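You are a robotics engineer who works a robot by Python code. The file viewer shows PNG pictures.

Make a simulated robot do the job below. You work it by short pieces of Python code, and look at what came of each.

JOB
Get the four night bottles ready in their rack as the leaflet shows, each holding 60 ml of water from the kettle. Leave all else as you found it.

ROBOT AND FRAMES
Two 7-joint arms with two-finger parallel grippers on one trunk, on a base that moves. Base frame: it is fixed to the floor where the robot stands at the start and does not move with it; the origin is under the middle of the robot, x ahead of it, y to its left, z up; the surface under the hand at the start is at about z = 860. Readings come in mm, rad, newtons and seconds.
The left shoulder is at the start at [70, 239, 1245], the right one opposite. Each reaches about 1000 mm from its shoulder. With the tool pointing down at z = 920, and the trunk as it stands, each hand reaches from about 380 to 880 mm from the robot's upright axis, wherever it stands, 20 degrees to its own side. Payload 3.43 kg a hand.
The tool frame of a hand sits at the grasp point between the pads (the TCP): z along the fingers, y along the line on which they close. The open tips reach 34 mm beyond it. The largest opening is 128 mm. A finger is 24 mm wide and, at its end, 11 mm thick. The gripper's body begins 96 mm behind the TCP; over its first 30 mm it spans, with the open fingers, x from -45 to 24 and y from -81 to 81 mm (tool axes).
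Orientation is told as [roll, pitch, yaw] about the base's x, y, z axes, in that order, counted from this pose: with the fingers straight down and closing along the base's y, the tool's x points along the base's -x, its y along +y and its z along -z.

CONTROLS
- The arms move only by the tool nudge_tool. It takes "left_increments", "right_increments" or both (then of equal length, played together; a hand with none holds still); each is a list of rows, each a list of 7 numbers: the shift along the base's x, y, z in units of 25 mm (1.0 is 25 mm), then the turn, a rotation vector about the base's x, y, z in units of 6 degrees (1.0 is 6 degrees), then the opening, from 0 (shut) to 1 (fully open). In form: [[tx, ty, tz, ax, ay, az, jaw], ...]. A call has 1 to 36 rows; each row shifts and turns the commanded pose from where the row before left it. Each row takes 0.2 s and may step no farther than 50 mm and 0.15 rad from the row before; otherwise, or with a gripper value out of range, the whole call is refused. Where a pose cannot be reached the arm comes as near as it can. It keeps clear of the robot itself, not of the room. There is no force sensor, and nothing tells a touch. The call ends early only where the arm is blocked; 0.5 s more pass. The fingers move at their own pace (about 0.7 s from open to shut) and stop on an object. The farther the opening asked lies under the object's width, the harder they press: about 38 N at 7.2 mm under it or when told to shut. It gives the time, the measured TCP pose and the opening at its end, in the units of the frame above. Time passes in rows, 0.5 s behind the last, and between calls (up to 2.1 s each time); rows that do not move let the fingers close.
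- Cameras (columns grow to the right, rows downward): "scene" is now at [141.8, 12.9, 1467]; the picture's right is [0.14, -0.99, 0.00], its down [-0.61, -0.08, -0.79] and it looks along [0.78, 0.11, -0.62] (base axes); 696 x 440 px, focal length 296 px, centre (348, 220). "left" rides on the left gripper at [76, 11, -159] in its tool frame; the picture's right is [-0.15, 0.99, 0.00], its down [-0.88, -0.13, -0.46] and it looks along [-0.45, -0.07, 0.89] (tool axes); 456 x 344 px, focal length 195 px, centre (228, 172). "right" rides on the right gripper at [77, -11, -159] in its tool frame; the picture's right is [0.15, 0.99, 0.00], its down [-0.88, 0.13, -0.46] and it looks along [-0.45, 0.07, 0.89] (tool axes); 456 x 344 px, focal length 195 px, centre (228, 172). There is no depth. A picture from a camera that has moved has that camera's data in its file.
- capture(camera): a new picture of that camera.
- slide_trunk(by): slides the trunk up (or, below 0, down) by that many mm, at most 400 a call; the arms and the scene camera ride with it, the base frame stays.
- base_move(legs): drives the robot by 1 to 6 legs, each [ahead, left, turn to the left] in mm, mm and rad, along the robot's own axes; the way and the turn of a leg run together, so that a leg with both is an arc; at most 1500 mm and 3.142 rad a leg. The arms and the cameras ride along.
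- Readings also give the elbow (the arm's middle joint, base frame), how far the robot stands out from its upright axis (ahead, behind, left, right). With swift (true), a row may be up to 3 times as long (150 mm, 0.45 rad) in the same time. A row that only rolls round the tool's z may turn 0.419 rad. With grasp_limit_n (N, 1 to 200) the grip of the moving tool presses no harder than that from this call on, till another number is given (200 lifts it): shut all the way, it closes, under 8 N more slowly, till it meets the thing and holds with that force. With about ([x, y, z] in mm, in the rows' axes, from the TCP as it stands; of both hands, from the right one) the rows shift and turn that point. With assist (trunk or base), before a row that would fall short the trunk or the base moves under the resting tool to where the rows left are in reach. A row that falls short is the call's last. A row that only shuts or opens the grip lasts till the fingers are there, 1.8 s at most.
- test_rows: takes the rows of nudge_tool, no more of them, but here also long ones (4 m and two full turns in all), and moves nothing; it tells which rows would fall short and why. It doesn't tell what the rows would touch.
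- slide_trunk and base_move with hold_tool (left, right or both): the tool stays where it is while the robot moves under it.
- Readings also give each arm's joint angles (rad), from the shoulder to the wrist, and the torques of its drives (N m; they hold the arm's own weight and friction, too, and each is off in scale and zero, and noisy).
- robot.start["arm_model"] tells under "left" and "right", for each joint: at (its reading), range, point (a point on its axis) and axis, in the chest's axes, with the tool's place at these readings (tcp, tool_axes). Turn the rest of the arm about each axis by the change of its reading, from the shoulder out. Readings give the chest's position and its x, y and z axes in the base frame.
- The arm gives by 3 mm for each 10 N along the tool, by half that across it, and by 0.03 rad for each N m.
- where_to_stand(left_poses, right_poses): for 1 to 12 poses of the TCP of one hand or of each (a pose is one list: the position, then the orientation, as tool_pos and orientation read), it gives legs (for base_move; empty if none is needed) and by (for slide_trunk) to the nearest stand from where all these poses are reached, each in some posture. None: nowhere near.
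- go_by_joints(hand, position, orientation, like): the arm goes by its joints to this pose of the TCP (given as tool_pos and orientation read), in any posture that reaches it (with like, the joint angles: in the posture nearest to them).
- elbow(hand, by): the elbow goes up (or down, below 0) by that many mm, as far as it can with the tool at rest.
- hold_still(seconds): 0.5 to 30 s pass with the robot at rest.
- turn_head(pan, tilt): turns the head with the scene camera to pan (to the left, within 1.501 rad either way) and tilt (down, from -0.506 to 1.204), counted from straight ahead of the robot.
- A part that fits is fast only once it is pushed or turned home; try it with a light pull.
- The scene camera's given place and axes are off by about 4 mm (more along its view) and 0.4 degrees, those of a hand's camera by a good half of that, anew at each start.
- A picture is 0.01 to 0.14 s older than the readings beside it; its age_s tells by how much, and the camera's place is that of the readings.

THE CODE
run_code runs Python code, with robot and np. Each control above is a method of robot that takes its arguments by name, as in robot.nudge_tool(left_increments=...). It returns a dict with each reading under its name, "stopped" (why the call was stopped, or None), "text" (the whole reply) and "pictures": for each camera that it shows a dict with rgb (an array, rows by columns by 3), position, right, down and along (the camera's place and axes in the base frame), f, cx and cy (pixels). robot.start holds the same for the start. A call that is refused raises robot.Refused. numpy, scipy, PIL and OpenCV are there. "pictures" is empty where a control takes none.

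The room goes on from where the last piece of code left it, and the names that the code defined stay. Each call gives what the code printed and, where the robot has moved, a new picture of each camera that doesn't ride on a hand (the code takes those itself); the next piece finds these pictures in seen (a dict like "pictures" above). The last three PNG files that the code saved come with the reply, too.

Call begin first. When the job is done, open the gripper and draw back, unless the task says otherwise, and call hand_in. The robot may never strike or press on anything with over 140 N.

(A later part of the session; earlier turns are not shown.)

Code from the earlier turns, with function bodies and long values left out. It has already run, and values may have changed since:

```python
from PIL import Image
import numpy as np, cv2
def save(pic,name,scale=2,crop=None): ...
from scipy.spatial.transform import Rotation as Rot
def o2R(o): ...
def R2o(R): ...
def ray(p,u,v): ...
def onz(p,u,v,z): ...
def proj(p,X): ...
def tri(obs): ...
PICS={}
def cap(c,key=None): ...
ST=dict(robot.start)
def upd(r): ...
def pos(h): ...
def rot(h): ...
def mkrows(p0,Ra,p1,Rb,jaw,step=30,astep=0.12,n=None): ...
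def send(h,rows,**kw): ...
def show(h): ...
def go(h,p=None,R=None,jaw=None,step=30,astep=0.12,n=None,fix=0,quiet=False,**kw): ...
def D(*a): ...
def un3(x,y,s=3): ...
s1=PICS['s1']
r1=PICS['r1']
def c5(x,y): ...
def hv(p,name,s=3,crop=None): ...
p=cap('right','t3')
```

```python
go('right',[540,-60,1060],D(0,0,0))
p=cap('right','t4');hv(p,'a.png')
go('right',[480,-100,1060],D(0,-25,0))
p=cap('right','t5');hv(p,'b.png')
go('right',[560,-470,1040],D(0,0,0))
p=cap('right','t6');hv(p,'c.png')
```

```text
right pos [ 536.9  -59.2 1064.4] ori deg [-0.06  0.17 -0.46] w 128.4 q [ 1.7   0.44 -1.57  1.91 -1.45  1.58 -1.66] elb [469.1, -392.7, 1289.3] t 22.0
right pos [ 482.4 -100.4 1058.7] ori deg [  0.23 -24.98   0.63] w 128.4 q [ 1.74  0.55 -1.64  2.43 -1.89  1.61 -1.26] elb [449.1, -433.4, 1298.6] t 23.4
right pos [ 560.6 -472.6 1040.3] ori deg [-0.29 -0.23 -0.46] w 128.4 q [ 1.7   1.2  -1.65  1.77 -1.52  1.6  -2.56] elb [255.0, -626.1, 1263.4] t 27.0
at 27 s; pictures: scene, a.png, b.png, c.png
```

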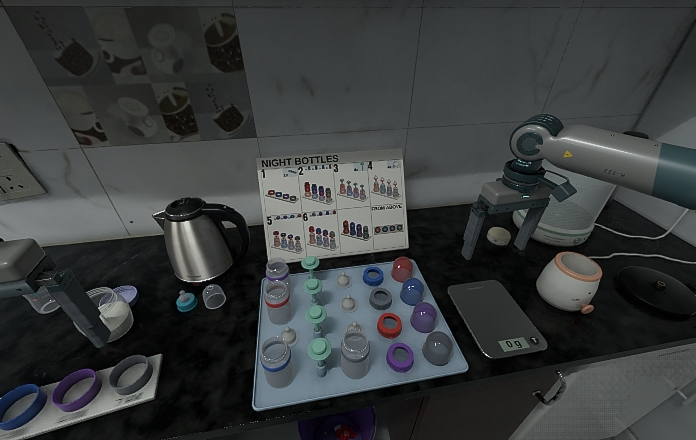

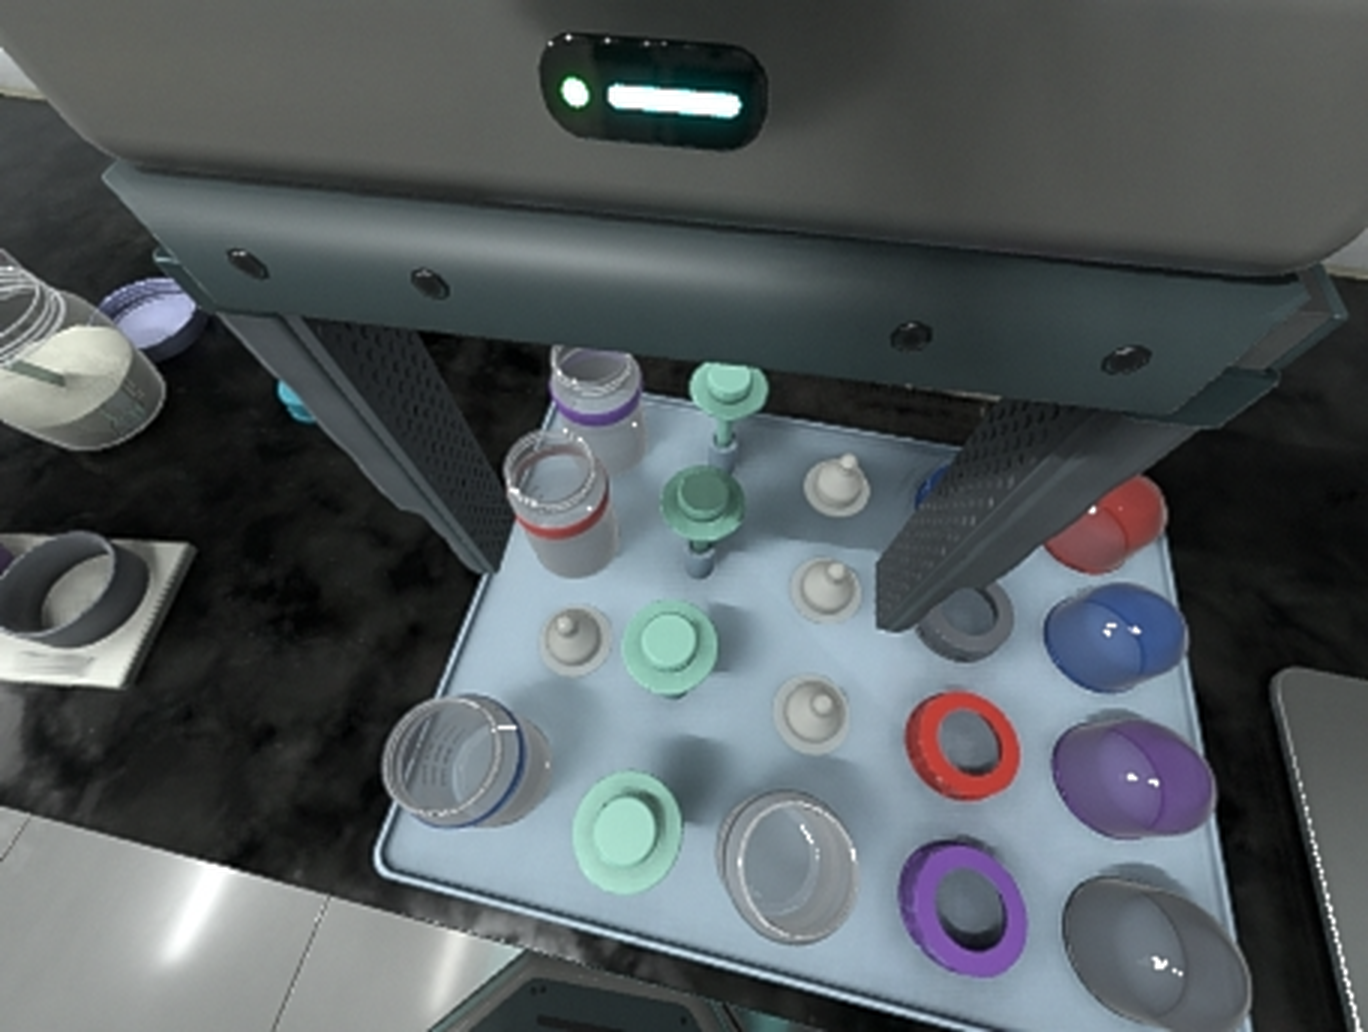

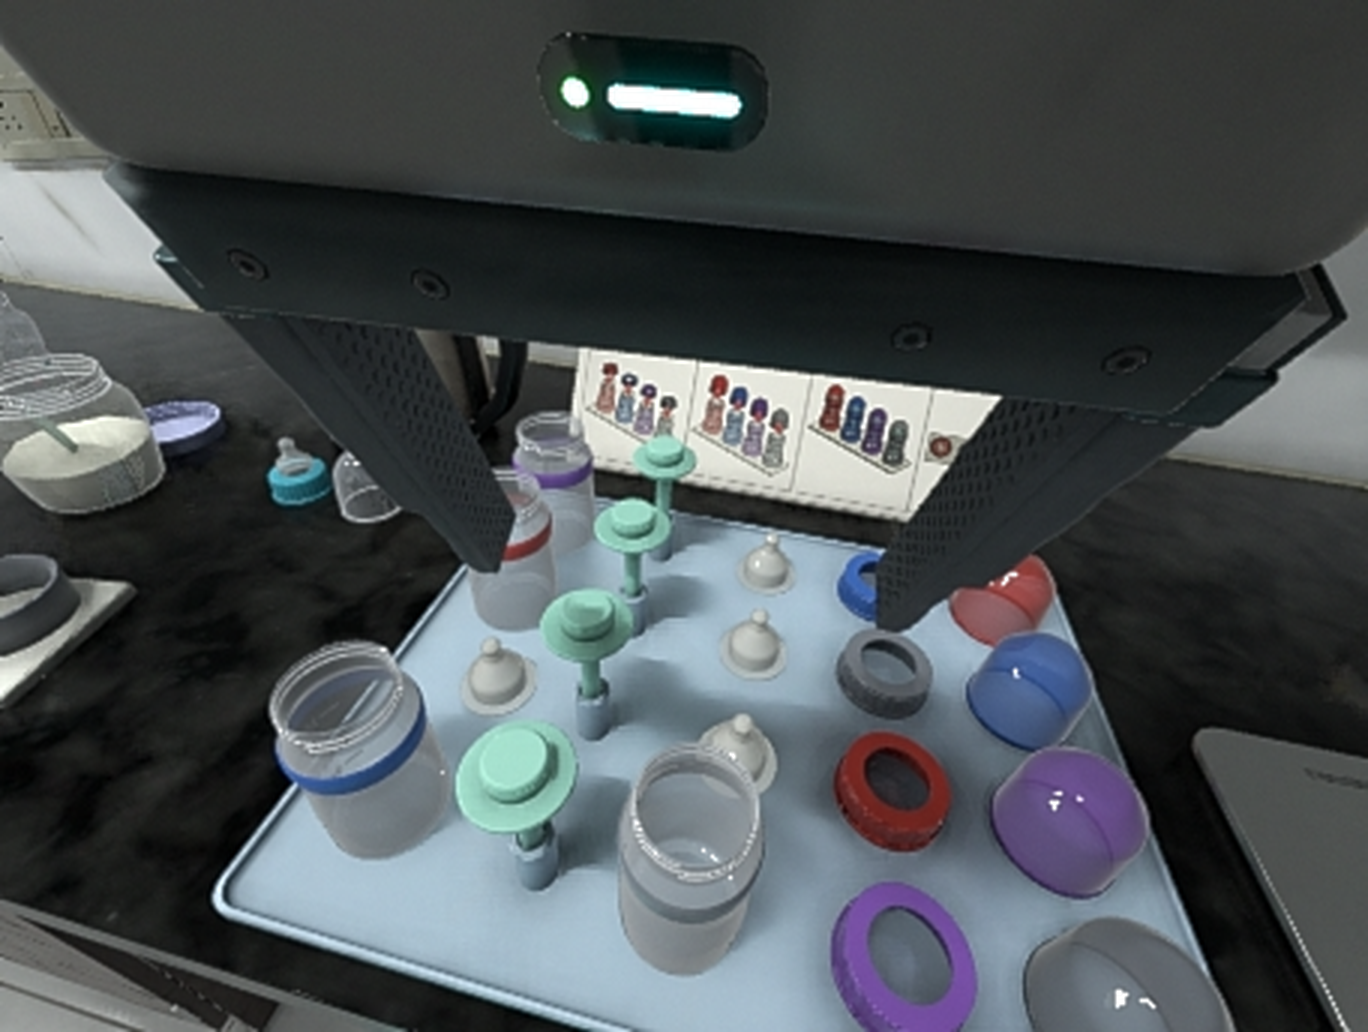

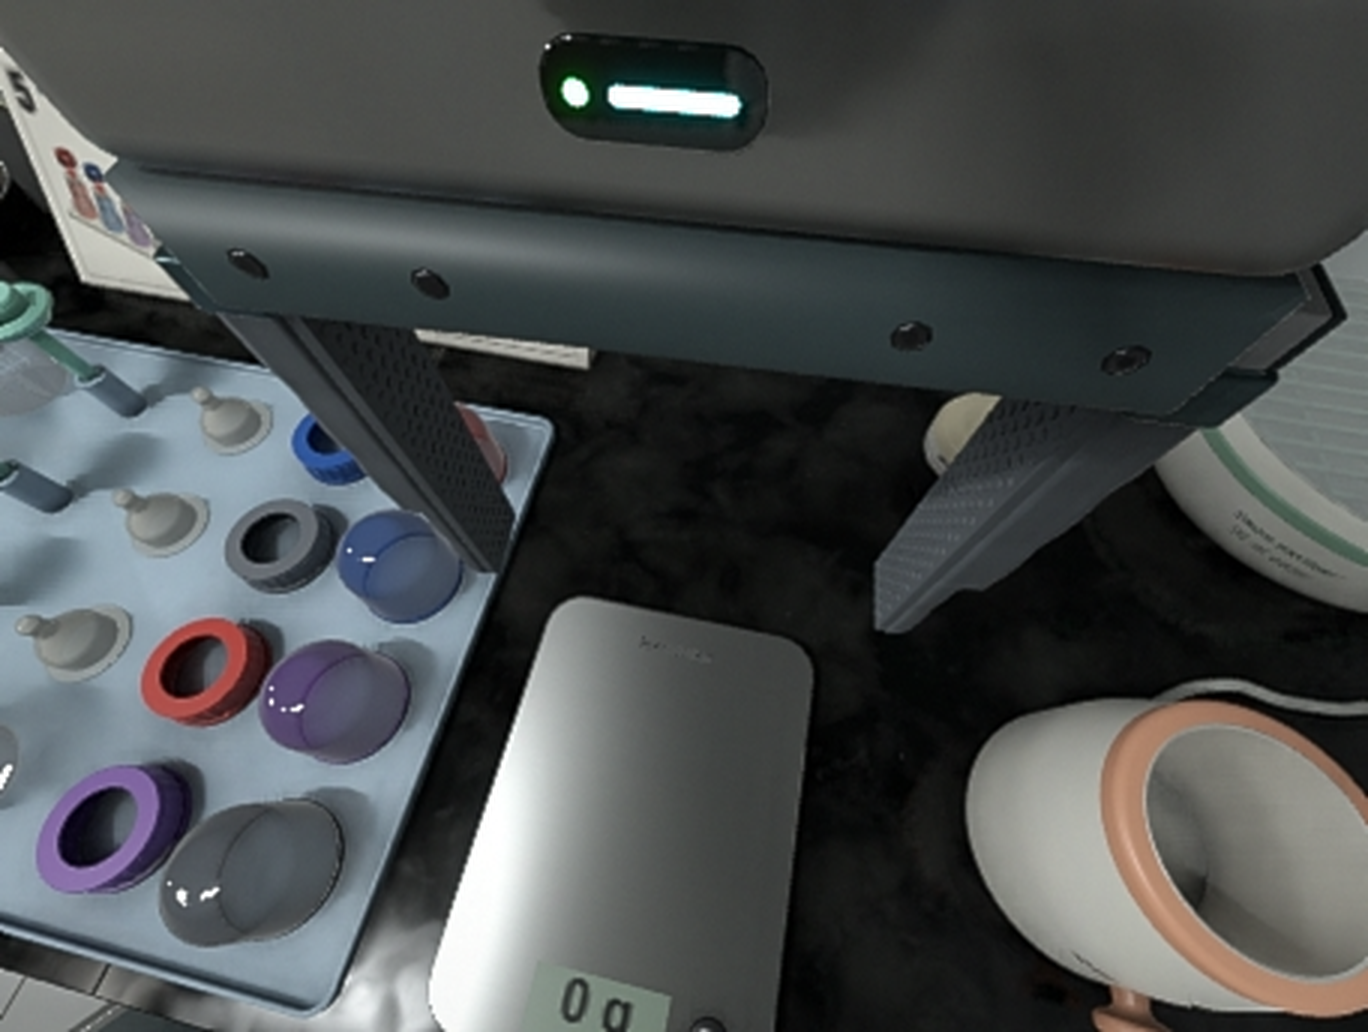

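```python
def T(*a):
    X,e=tri([(PICS[k],*un3(x,y)) for k,x,y in a]); return X,[list(map(float,i)) for i in e]
O={}
for n,a in dict(
 vent1=[('t1',694,645),('t2',332,568),('t4',730,381),('t5',663,450)],
 vent2=[('t1',661,809),('t2',241,739),('t4',702,493),('t5',632,515)],
 vent3=[('t2',125,964),('t3',298,587),('t4',668,641),('t5',586,612)],
 vent4=[('t3',200,764),('t4',624,829),('t5',513,760)],
 teat1=[('t1',828,703),('t2',533,640),('t3',588,429),('t4',848,462),('t5',772,541)],
 teat2=[('t1',812,847),('t2',479,792),('t3',549,532),('t4',836,571),('t5',760,618)],
 teat3=[('t2',412,983),('t3',505,658),('t4',822,705),('t5',742,724)],
 teat4=[('t1',513,917),('t2',130,866),('t4',567,624),('t5',491,647)],
 colB=[('t1',954,735),('t2',678,680),('t3',710,465)],
 colG=[('t1',955,883),('t2',644,833),('t3',685,571),('t5',887,664)],
 colR=[('t3',653,702),('t4',968,744),('t5',896,780)],
 colP=[('t3',614,859),('t4',969,912),('t5',909,953)],
 botP=[('t1',548,617),('t2',184,539),('t5',549,431)],
 botR=[('t1',502,771),('t2',76,698),('t3',238,422),('t4',551,470)],
 botB=[('t3',55,692),('t4',443,757),('t5',337,695)],
 botG=[('t3',361,803),('t4',794,869),('t5',695,810)]).items():
    X,e=T(*a);O[n]=X;print(n,X,e)
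go('left',[590,460,1080],D(0,0,0))
p=cap('left','k1');hv(p,'a.png')
go('left',[700,200,1130],D(0,-45,0))
p=cap('left','k2');hv(p,'b.png')
upd(robot.turn_head(pan=0.35,tilt=0.62))
```

```text
vent1 [683.54 -63.01 958.16] [[0.2, -0.9], [-1.4, 0.1], [0.8, -0.0], [-0.1, 0.7]]
vent2 [605.92 -58.02 960.4 ] [[0.4, -0.5], [-1.1, 0.7], [0.0, -0.8], [0.1, 0.8]]
vent3 [529.37 -52.32 959.79] [[-0.3, 1.0], [-0.2, -1.6], [0.0, 0.0], [0.1, 1.1]]
vent4 [452.88 -45.94 958.36] [[-0.4, -1.1], [0.4, 0.4], [-0.0, 1.0]]
teat1 [ 678.18 -146.36  897.52] [[0.1, 0.3], [0.1, 0.6], [-0.3, -1.6], [-0.0, -0.3], [0.1, 1.1]]
teat2 [ 600.54 -140.32  898.26] [[-0.1, -0.1], [-0.1, 0.9], [-0.3, -1.7], [-0.0, -0.1], [0.4, 1.2]]
teat3 [ 523.49 -134.79  898.23] [[-0.5, 0.9], [0.4, -1.7], [-0.1, 0.4], [0.1, 0.9]]
teat4 [546.22  10.76 897.94] [[-0.2, -0.5], [-1.0, 0.6], [0.5, -0.5], [0.0, 0.6]]
colB [ 672.28 -227.77  884.2 ] [[-1.1, -0.3], [0.5, 1.4], [0.4, -1.0]]
colG [ 594.53 -223.08  880.46] [[-0.1, 0.1], [-0.1, 1.1], [0.2, -1.9], [0.0, 1.1]]
colR [ 517.26 -217.76  879.78] [[-0.3, -0.9], [0.2, 0.3], [0.4, 0.7]]
colP [ 439.72 -211.76  881.71] [[-0.2, -1.4], [0.1, 0.8], [0.6, 0.8]]
botP [688.1   17.78 956.97] [[0.8, -0.4], [-0.1, 0.4], [-0.6, -0.1]]
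botR [611.1   19.6  961.81] [[1.2, -0.2], [0.3, 0.8], [0.2, -1.5], [-1.5, 0.9]]
botB [469.48  36.15 953.03] [[0.3, -1.6], [0.2, 1.2], [-0.4, 0.5]]
botG [ 448.57 -114.74  954.45] [[-0.7, -1.6], [-0.0, 0.4], [1.0, 1.6]]
left pos [ 587.8  462.1 1079.1] ori deg [ 0.06  0.11 -0.06] w 128.2 q [-0.77  2.22  0.55  1.68  2.01 -1.22  0.43] elb [277.3, 570.5, 1419.5] t 29.5
left pos [ 699.5  197.2 1133. ] ori deg [  0.   -44.98  -0.17] w 128.2 q [-0.9   2.55  0.82  2.04  1.03 -0.92  1.67] elb [373.1, 457.6, 1450.2] t 32.8
at 34 s; pictures: scene, a.png, b.png
```

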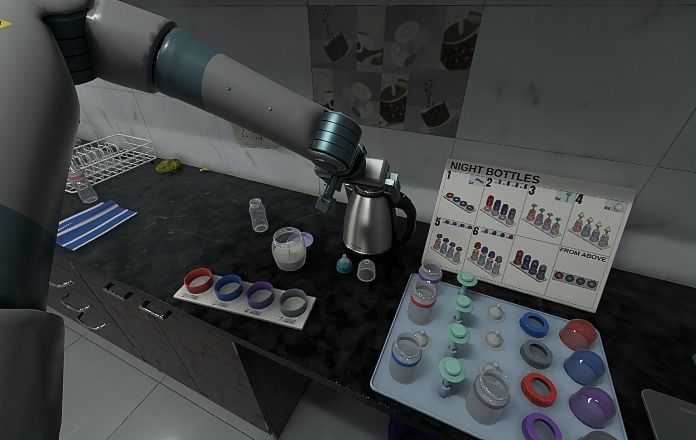

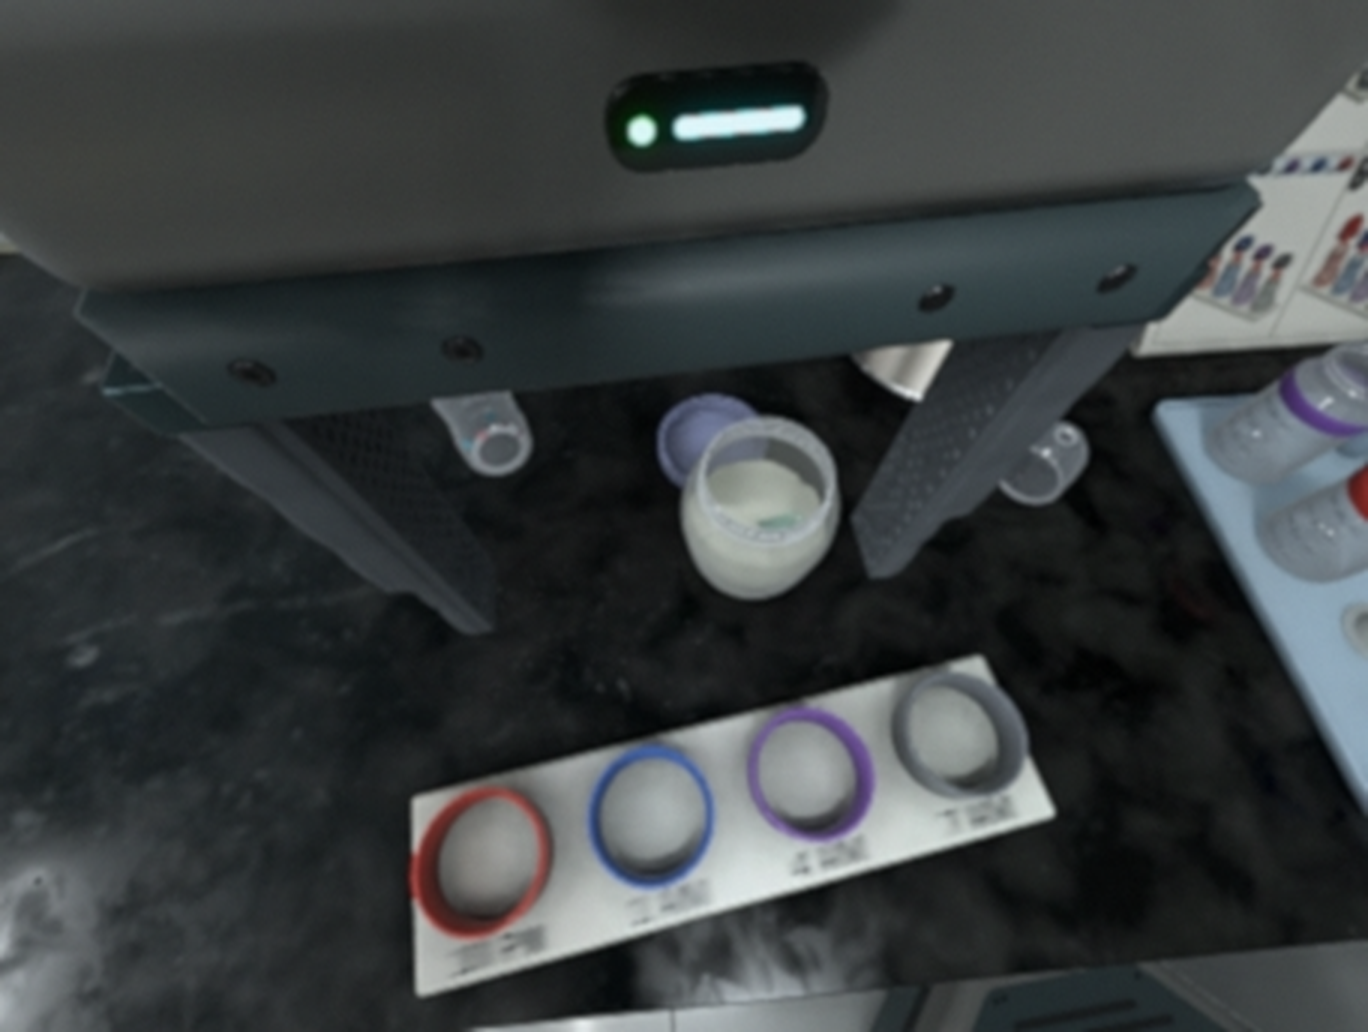

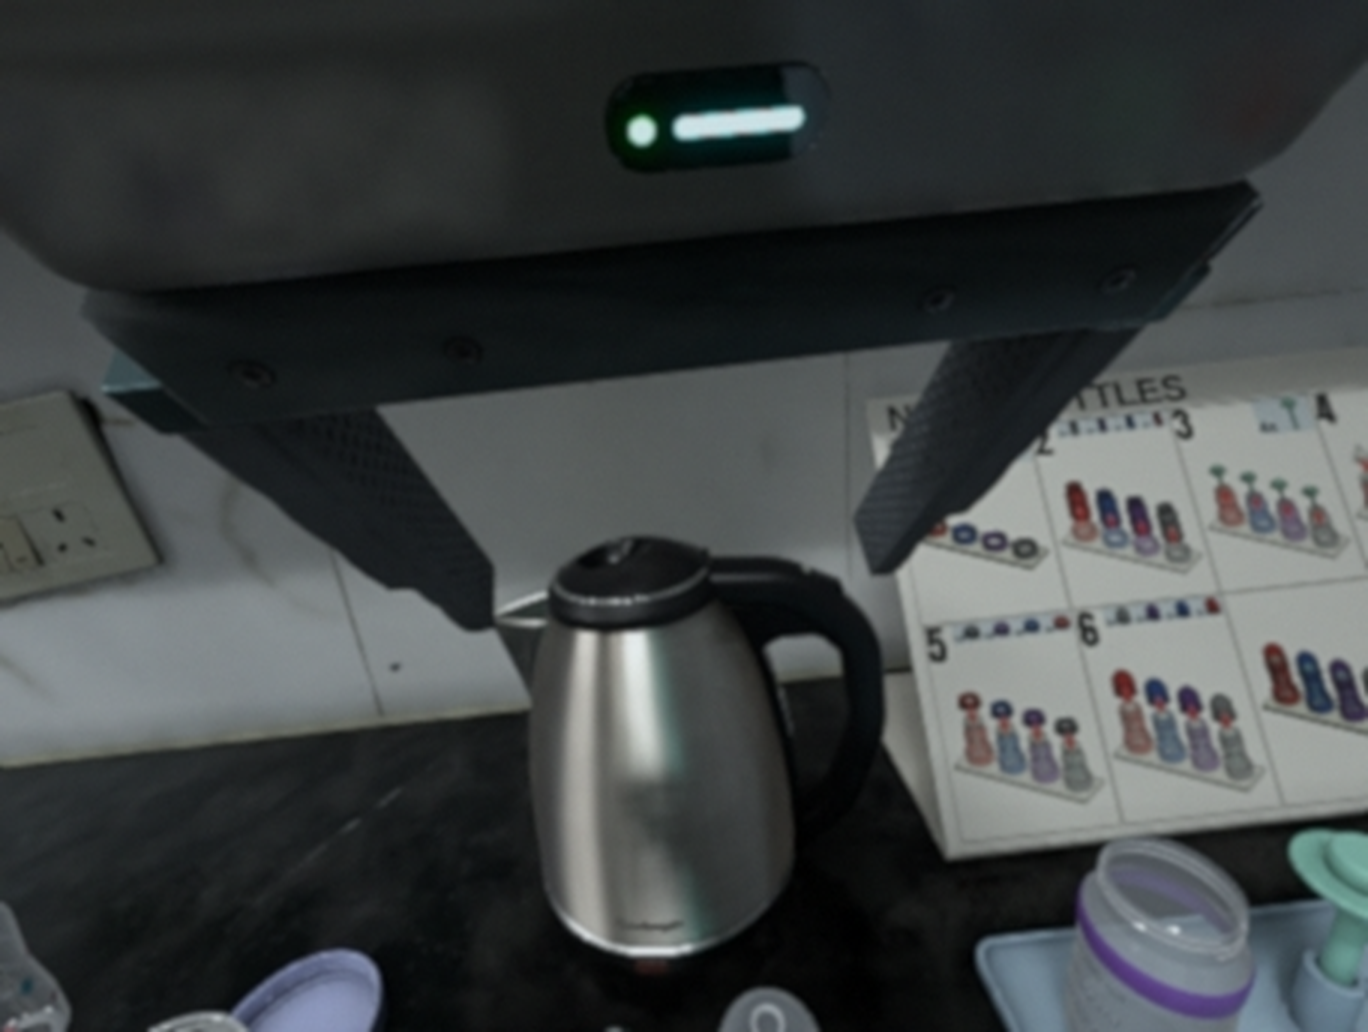

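```python
go('left',[520,520,1130],D(0,0,0))
def hv(p,name,s=3,crop=None,g=1.0):
    a=(255*(p['rgb']/255.)**g).astype(np.uint8)
    im=Image.fromarray(a).rotate(180)
    if crop: im=im.crop(crop)
    im.resize((int(im.width*s),int(im.height*s)),Image.LANCZOS).save(name)
go('right',[560,-300,1130],D(0,0,0))
go('right',[720,130,1130],D(0,-40,0))
p=cap('right','k3');hv(p,'a.png',g=0.55)
go('right',[800,130,1200],D(0,-10,0))
p=cap('right','k4');hv(p,'b.png',g=0.55)
print(np.array(ST['right_joint angles']))
```

```text
left pos [ 519.5  521.5 1130.7] ori deg [-0.11 -0.52  0.  ] w 128.2 q [-0.53  1.99  0.54  1.76  1.92 -1.46  0.39] elb [189.3, 625.1, 1394.1] t 37.4
right pos [ 556.4 -301.3 1128.3] ori deg [ 0.   -0.06  0.11] w 128.4 q [ 1.87  0.93 -1.62  1.9  -1.34  1.69 -2.16] elb [340.6, -567.3, 1319.7] t 40.1
right pos [ 724.4  129.9 1128.7] ori deg [ -0.17 -39.76  -0.06] w 128.4 q [ 1.8  -0.02 -1.71  1.43 -2.02  1.4  -1.62] elb [486.6, -199.6, 1339.2] t 43.9
right pos [ 787.3  132.6 1187.6] ori deg [  0.11 -15.18   0.29] w 128.4 q [ 1.84 -0.4  -1.63  0.23 -1.5   1.55 -2.52] elb [438.1, -43.4, 1343.3] t 46.1
[ 1.84 -0.4  -1.63  0.23 -1.5   1.55 -2.52]
at 46 s; pictures: scene, a.png, b.png
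```

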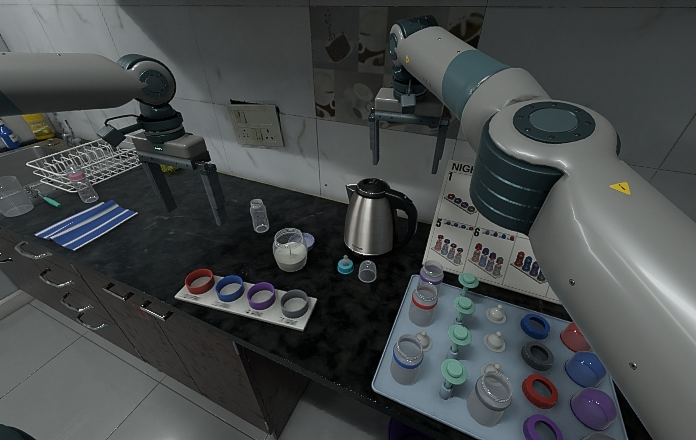

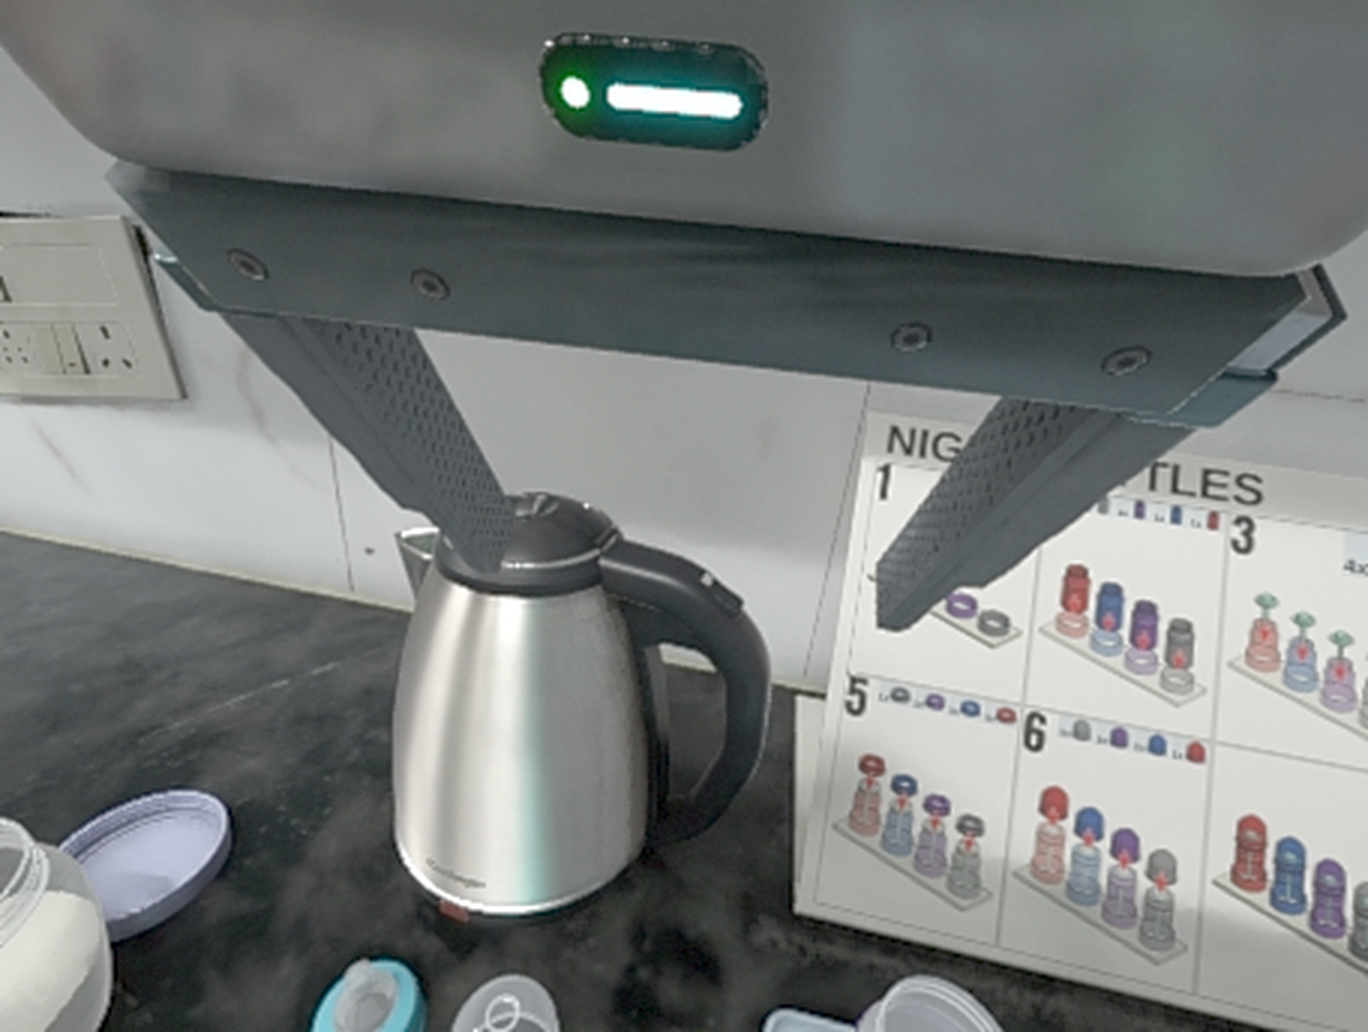

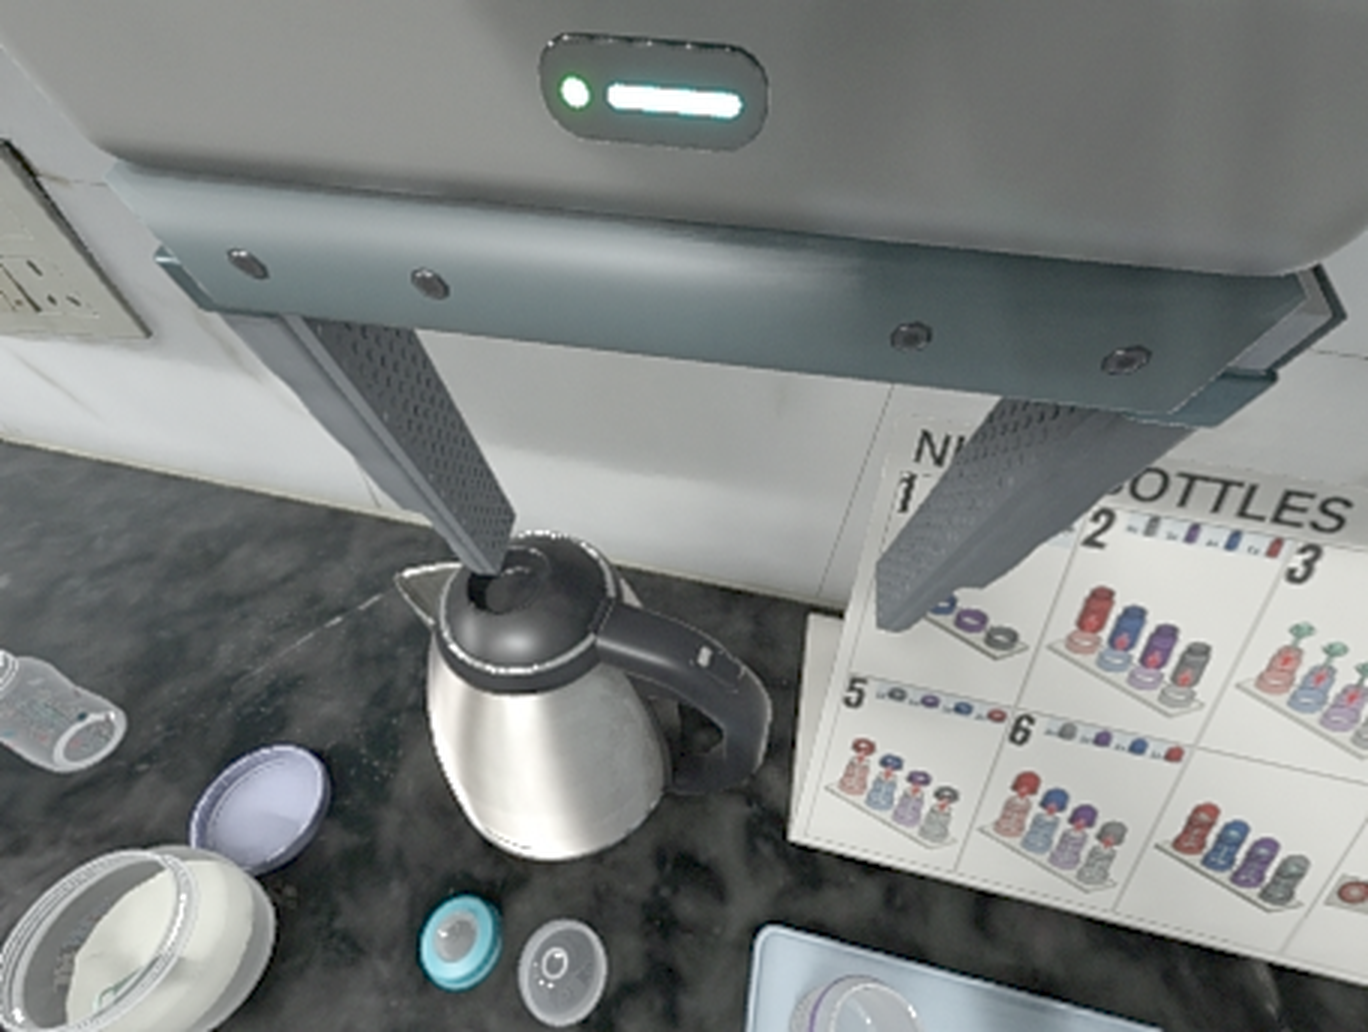

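```python
go('right',[680,130,1170],D(0,-25,0))
s2=cap('scene','s2')
print('spout',T(('k3',397,535),('k4',396,577),('k2',495,617)))
print('spout',T(('k3',397,535),('k4',396,577)))
print('switch',T(('k3',707,580),('k4',704,657),('k2',806,570)))
print('switch',T(('k3',707,580),('k4',704,657),('r4',215,406),('r1',229,532)))
print('lamp',T(('k3',455,910),('k2',651,967)))
print('leafBL',T(('k3',795,914),('k4',789,838),('r4',368,890),('t1',567,515)))
print('leafTL',T(('k3',869,412),('r3',155,449),('k2',867,398)))
print('leafback',T(('k3',795,697),('k4',806,615)))
# base front
print(onz(PICS['r0'],250,45,250),onz(PICS['l0'],150,62,250))
print(tri([(PICS['l0'],133,60),(PICS['r0'],283,45)]))
```

```text
right pos [ 679.5  126.9 1172.6] ori deg [ -0.11 -24.92   0.06] w 128.4 q [ 1.87 -0.02 -1.6   1.36 -1.7   1.51 -1.76] elb [480.2, -202.2, 1371.8] t 48.4
spout (array([ 845.6 ,  299.94, 1044.13]), [[0.2, -0.4], [-0.3, 0.0], [0.1, 0.4]])
spout (array([ 844.64,  299.13, 1045.57]), [[0.2, 0.0], [-0.2, -0.0]])
switch (array([ 818.54,  122.87, 1057.91]), [[0.4, -0.6], [1.0, 0.9], [-1.3, 0.2]])
switch (array([ 815.61,  121.77, 1060.78]), [[-0.4, 0.1], [0.4, -0.0], [-1.3, -0.6], [0.9, 0.3]])
lamp (array([761.31, 235.79, 865.47]), [[0.0, 0.3], [-0.1, -0.3]])
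leafBL (array([793.52,  46.95, 864.12]), [[-0.1, 0.9], [0.7, -0.1], [-0.3, 0.6], [-0.4, -0.8]])
leafTL (array([ 943.65,   36.82, 1125.8 ]), [[0.8, 0.2], [-0.4, 0.6], [-0.7, -0.5]])
leafback (array([983.56,  34.76, 862.54]), [[0.1, 0.0], [-0.0, 0.0]])
[311.21 -53.38 250.  ] [303.21  -0.19 250.  ]
(array([319.03,  34.21, 509.81]), [array([0.9, 2.2]), array([ 0.5, -2.3])])
at 48 s; pictures: scene
```

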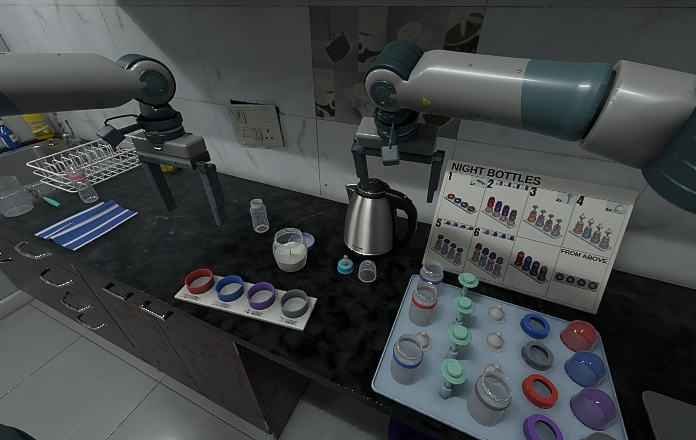

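```python
from PIL import ImageDraw
def rectify(p,org,ax,ay,xr,yr,s=3,g=0.6,grid=20):
    xs=np.arange(xr[0],xr[1],1/s); ys=np.arange(yr[1],yr[0],-1/s)
    X=np.asarray(org)[None,None]+xs[None,:,None]*np.asarray(ax)+ys[:,None,None]*np.asarray(ay)
    uv=proj(p,X).astype(np.float32)-0.5
    a=cv2.remap(p['rgb'],uv[...,0],uv[...,1],cv2.INTER_CUBIC)
    a=(255*(a/255.)**g).astype(np.uint8)
    im=Image.fromarray(a); d=ImageDraw.Draw(im,'RGBA')
    if grid:
        for x in np.arange(np.ceil(xr[0]/grid)*grid,xr[1],grid):
            d.line([((x-xr[0])*s,0),((x-xr[0])*s,im.height)],fill=(255,255,0,70)); d.text(((x-xr[0])*s+2,2),'%d'%x,fill=(255,0,0,255))
        for y in np.arange(np.ceil(yr[0]/grid)*grid,yr[1],grid):
            d.line([(0,(yr[1]-y)*s),(im.width,(yr[1]-y)*s)],fill=(255,255,0,70)); d.text((2,(yr[1]-y)*s+2),'%d'%y,fill=(255,0,0,255))
    return im
def hcat(ims,name=None):
    W=sum(i.width for i in ims);H=max(i.height for i in ims);o=Image.new('RGB',(W,H));x=0
    for i in ims:o.paste(i,(x,0));x+=i.width
    if name:o.save(name)
    return o
def vcat(ims,name=None):
    W=max(i.width for i in ims);H=sum(i.height for i in ims);o=Image.new('RGB',(W,H));y=0
    for i in ims:o.paste(i,(0,y));y+=i.height
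    if name:o.save(name)
    return o
ku=-np.array([29,178,0.]);ku/=np.linalg.norm(ku)
korg=np.array([845,300,0.])
hcat([rectify(PICS[k],korg,ku,[0,0,1],(-20,240),(840,1100)) for k in('k3','k2')],'a.png')
hcat([rectify(PICS[k],korg,ku,[0,0,1],(-20,240),(840,1100)) for k in('r4','s0')],'b.png')
```

```text
at 48 s; pictures: a.png, b.png
```

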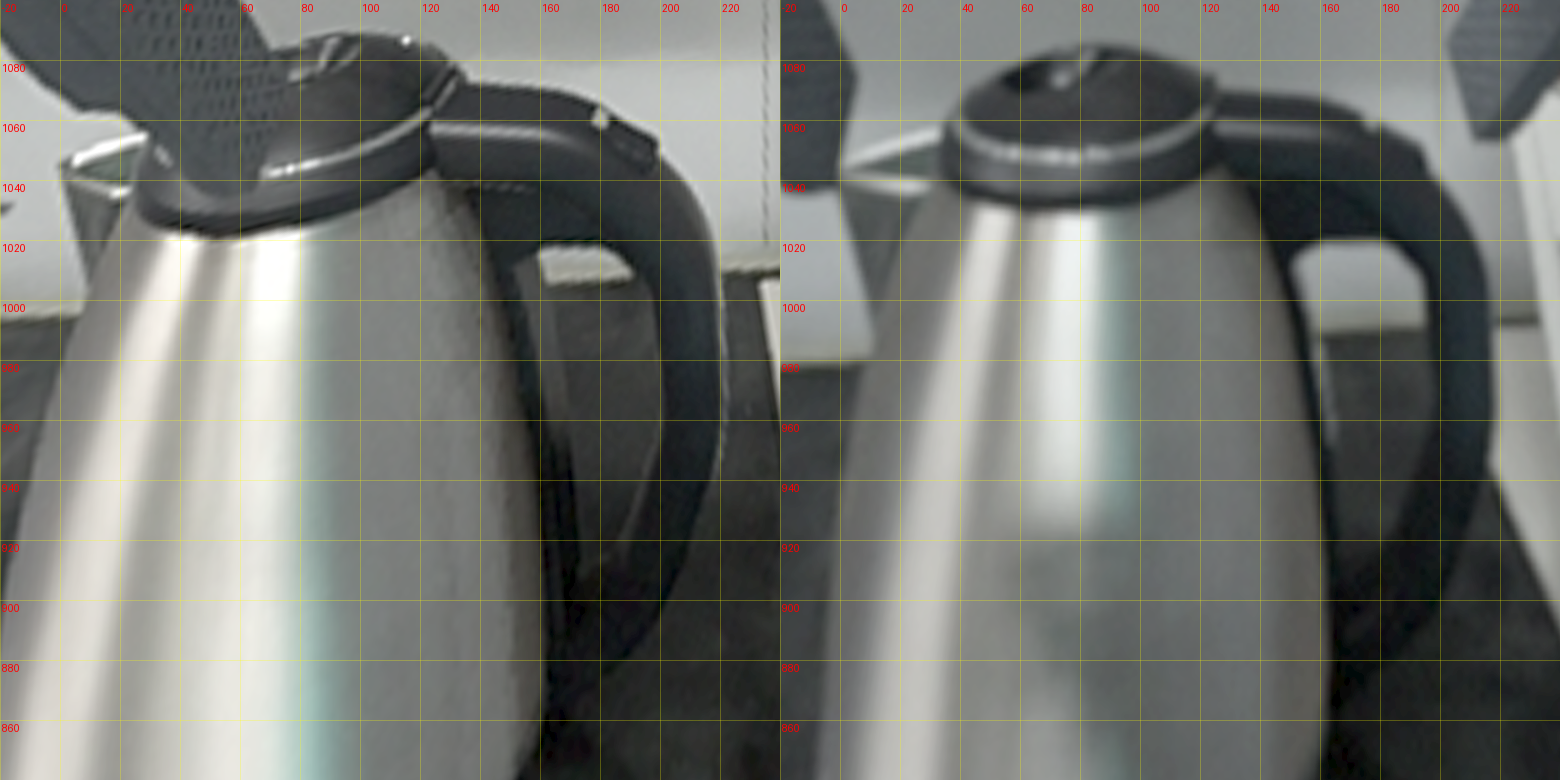

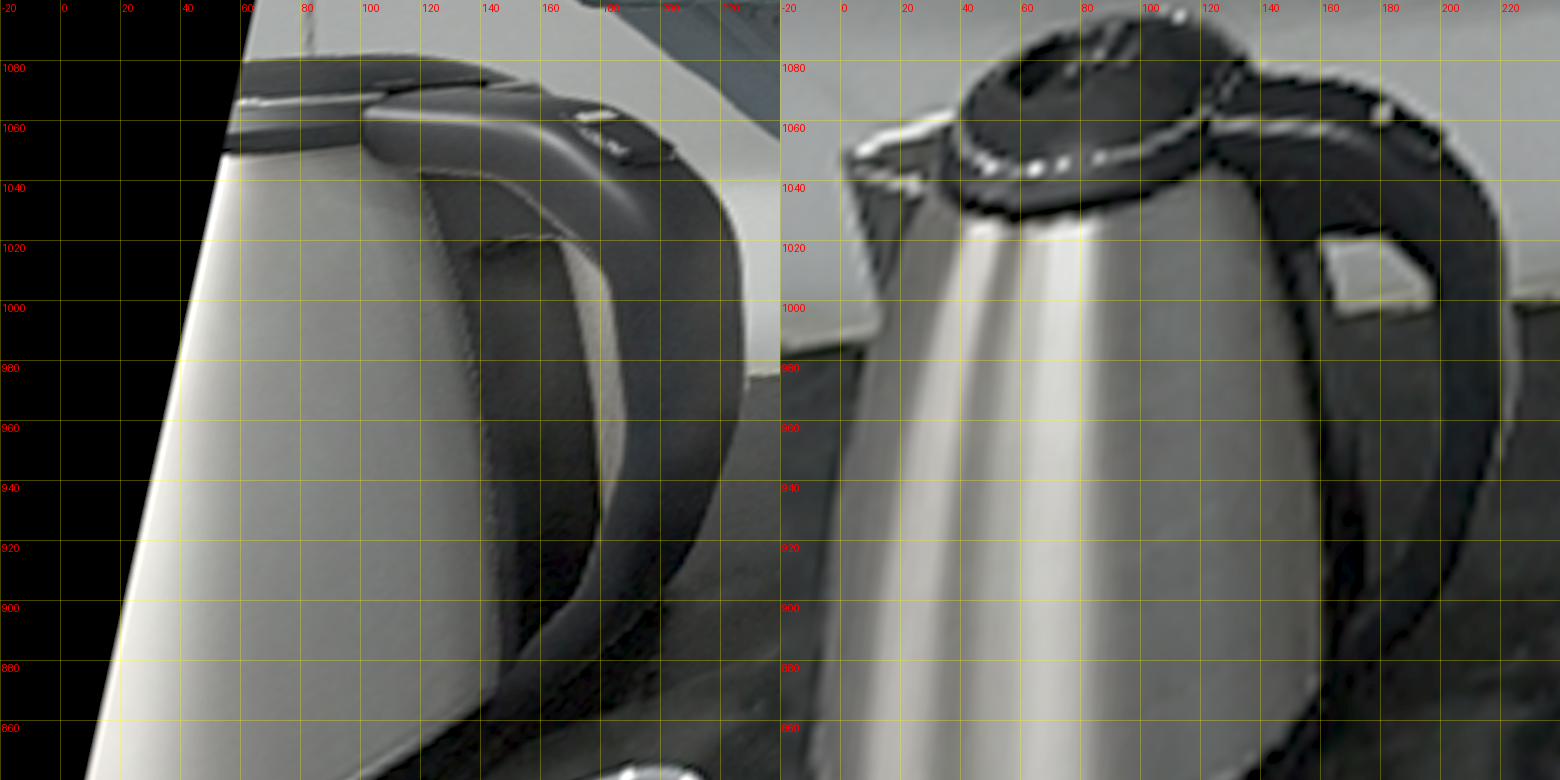

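```python
def hold(s=0.5): return upd(robot.hold_still(seconds=s))
go('right',[600,-100,1100],D(0,0,0))
for i in range(3):
    hold(0.5); show('right')
for d in ([1,0,0],[1,0,0],[1,0,0],[-1,0,0],[-1,0,0],[-1,0,0],[0,1,0],[0,1,0],[0,-1,0],[0,-1,0],[0,0,-1],[0,0,-1],[0,0,1],[0,0,1]):
    send('right',[list(np.array(d)/25)+[0,0,0,1]]); print(d,pos('right'),ST['right_orientation'],ST['chest position'],ST['clock'])
```

```text
right pos [ 597.6  -99.2 1097.7] ori deg [ 0.23 -0.11  0.17] w 128.4 q [ 1.74  0.49 -1.56  1.74 -1.41  1.63 -1.89] elb [458.6, -414.1, 1310.8] t 50.8
right pos [ 597.6  -99.7 1097.6] ori deg [ 0.11 -0.06  0.17] w 128.4 q [ 1.74  0.49 -1.56  1.74 -1.41  1.63 -1.89] elb [458.6, -414.1, 1310.8] t 51.3
right pos [ 597.6  -99.5 1097.7] ori deg [ 0.11 -0.11  0.17] w 128.4 q [ 1.74  0.49 -1.56  1.74 -1.41  1.63 -1.89] elb [458.6, -414.1, 1310.8] t 51.8
right pos [ 597.6  -99.5 1097.8] ori deg [ 0.11 -0.11  0.17] w 128.4 q [ 1.74  0.49 -1.56  1.74 -1.41  1.63 -1.89] elb [458.6, -414.1, 1310.8] t 52.3
[1, 0, 0] [ 599.7 -100.6 1097.7] [0.002, -0.001, 0.003] [4.1, 0.6, 1244.2] 52.9
[1, 0, 0] [ 600.7 -101.3 1097.3] [0.002, -0.002, 0.003] [4.0, 0.6, 1244.2] 53.8
[1, 0, 0] [ 602.1 -101.3 1096.4] [0.002, -0.002, 0.003] [4.1, 0.6, 1244.2] 54.3
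[-1, 0, 0] [ 602.  -101.3 1096.4] [0.002, -0.002, 0.003] [4.0, 0.6, 1244.2] 54.7
[-1, 0, 0] [ 599.8 -102.  1097.4] [0.002, -0.002, 0.003] [4.1, 0.6, 1244.2] 55.3
[-1, 0, 0] [ 599.6 -102.  1097.6] [0.002, -0.002, 0.001] [4.0, 0.6, 1244.2] 55.5
[0, 1, 0] [ 598.8 -100.4 1098.4] [0.002, -0.002, 0.003] [4.0, 0.6, 1244.2] 56.0
[0, 1, 0] [ 598.9  -99.3 1097.9] [0.002, -0.002, 0.003] [4.1, 0.7, 1244.2] 56.5
[0, -1, 0] [ 599.4  -99.3 1097.5] [0.002, -0.002, 0.003] [4.1, 0.6, 1244.2] 57.1
[0, -1, 0] [ 599.5  -99.6 1097.5] [0.002, -0.002, 0.003] [4.1, 0.6, 1244.2] 57.3
[0, 0, -1] [ 598.9 -100.5 1096.5] [0.002, -0.002, 0.003] [4.1, 0.6, 1244.2] 57.9
[0, 0, -1] [ 598.7 -100.8 1096.4] [0.002, -0.002, 0.003] [4.0, 0.6, 1244.2] 58.2
[0, 0, 1] [ 598.7 -100.9 1096.4] [0.002, -0.002, 0.003] [4.1, 0.6, 1244.2] 58.6
[0, 0, 1] [ 598.2 -101.3 1099.3] [0.002, -0.002, 0.003] [4.0, 0.6, 1244.2] 59.1
at 59 s; pictures: scene
```

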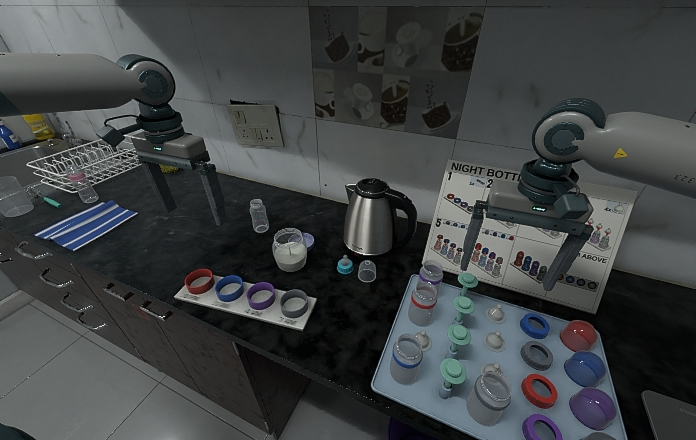

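```python
from scipy.optimize import least_squares
def camR(p): 
    M=np.stack([p['right'],p['down'],p['along']],1); U,_,V=np.linalg.svd(M); return U@V
MAN=dict(
 vent1=[('t1',694,645),('t2',332,568),('t4',730,381),('t5',663,450)],
 vent2=[('t1',661,809),('t2',241,739),('t4',702,493),('t5',632,515)],
 vent3=[('t2',125,964),('t3',298,587),('t4',668,641),('t5',586,612)],
 vent4=[('t3',200,764),('t4',624,829),('t5',513,760)],
 teat1=[('t1',828,703),('t2',533,640),('t3',588,429),('t4',848,462),('t5',772,541),('t6',203,396)],
 teat2=[('t1',812,847),('t2',479,792),('t3',549,532),('t4',836,571),('t5',760,618),('t6',124,499)],
 teat3=[('t2',412,983),('t3',505,658),('t4',822,705),('t5',742,724),('t6',29,627)],
 teat4=[('t1',513,917),('t2',130,866),('t4',567,624),('t5',491,647)],
 leafBL=[('k3',795,914),('k4',789,838),('r4',368,890),('t1',567,515),('r1',315,888)],
 leafTL=[('k3',869,412),('r3',155,449)],
 sw=[('k3',707,580),('k4',704,657),('r4',215,406),('r1',229,532)],
 five=[('k3',856,696),('k4',853,692),('r4',483,606),('r1',414,672),('r2',316,908)],
 six=[('k3',1034,732),('k4',1021,729),('r4',686,644),('r1',563,698),('r2',576,974),('r3',140,851),('t1',749,383)],
 grey=[('r1',1042,908),('t1',1168,547),('t2',915,476)],
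 red=[('r1',905,881),('r4',1186,893),('t2',799,456),('t5',941,447),('k4',1352,891)],
)
names=list(MAN)
X0=np.array([T(*MAN[n])[0] for n in names])
def resid(x,usek=True,usehe=True):
    he=x[:6]*usehe;k1=x[6]*usek;fs=x[7]*usek;Xs=x[8:].reshape(-1,3);out=[]
    dR=Rot.from_rotvec(he[3:]).as_matrix()
    for n,X in zip(names,Xs):
        for k,a,b in MAN[n]:
            p=PICS[k];R=camR(p);c=p['position']+R@he[:3];q=(R@dR).T@(X-c);xy=q[:2]/q[2]
            xy=xy*(1+k1*(xy@xy))*(1+fs)
            out+=list(xy*p['f']+[228,172]-np.array(un3(a,b)))
    return np.r_[out,x[:3]/3*.5,x[3:6]/0.006*.5,x[6]*1,x[7]*10]
for uk,uh in((0,0),(0,1),(1,1)):
    s=least_squares(resid,np.r_[np.zeros(8),X0.ravel()],args=(uk,uh),x_scale='jac')
    print(uk,uh,np.sqrt(np.mean(s.fun[:-8]**2)),s.x[:3],np.degrees(s.x[3:6]),s.x[6]*100,s.x[7]*100)
i=0;res={}
for n in names:
    for k,a,b in MAN[n]:
        res.setdefault(k,[]).append(s.fun[i:i+2]);i+=2
for k in res: print(k,np.mean(res[k],0),np.std(res[k],0),len(res[k]))
```

```text
0 0 0.6416867939983805 [0. 0. 0.] [0. 0. 0.] 0.0 0.0
0 1 0.48220143374294067 [-0.42  0.23  4.26] [-0.02  0.07 -0.05] -4.6692690585020526e-17 5.575036756807543e-18
1 1 0.45035061843590846 [-0.53  1.3   7.78] [-0.09  0.07 -0.05] 0.0017528424630405303 -1.2280113793087375
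t1 [-0.04 -0.37] [0.32 0.34] 8
t2 [0.03 0.57] [0.37 0.19] 9
t4 [-0.02  0.14] [0.34 0.32] 8
t5 [0.02 0.37] [0.25 0.27] 9
t3 [-0.07 -1.18] [0.27 0.27] 5
t6 [-0.09 -0.07] [0.06 0.16] 3
k3 [-0.22  0.11] [0.25 0.32] 5
k4 [ 0.12 -0.  ] [0.19 0.24] 5
r4 [ 0.23 -0.19] [0.35 0.31] 5
r1 [0.47 0.01] [0.31 0.19] 6
r3 [ 0.03 -0.05] [0.04 0.11] 2
r2 [-0.94  0.04] [0.35 0.26] 2
at 59 s; pictures: none, as the robot has not moved
```

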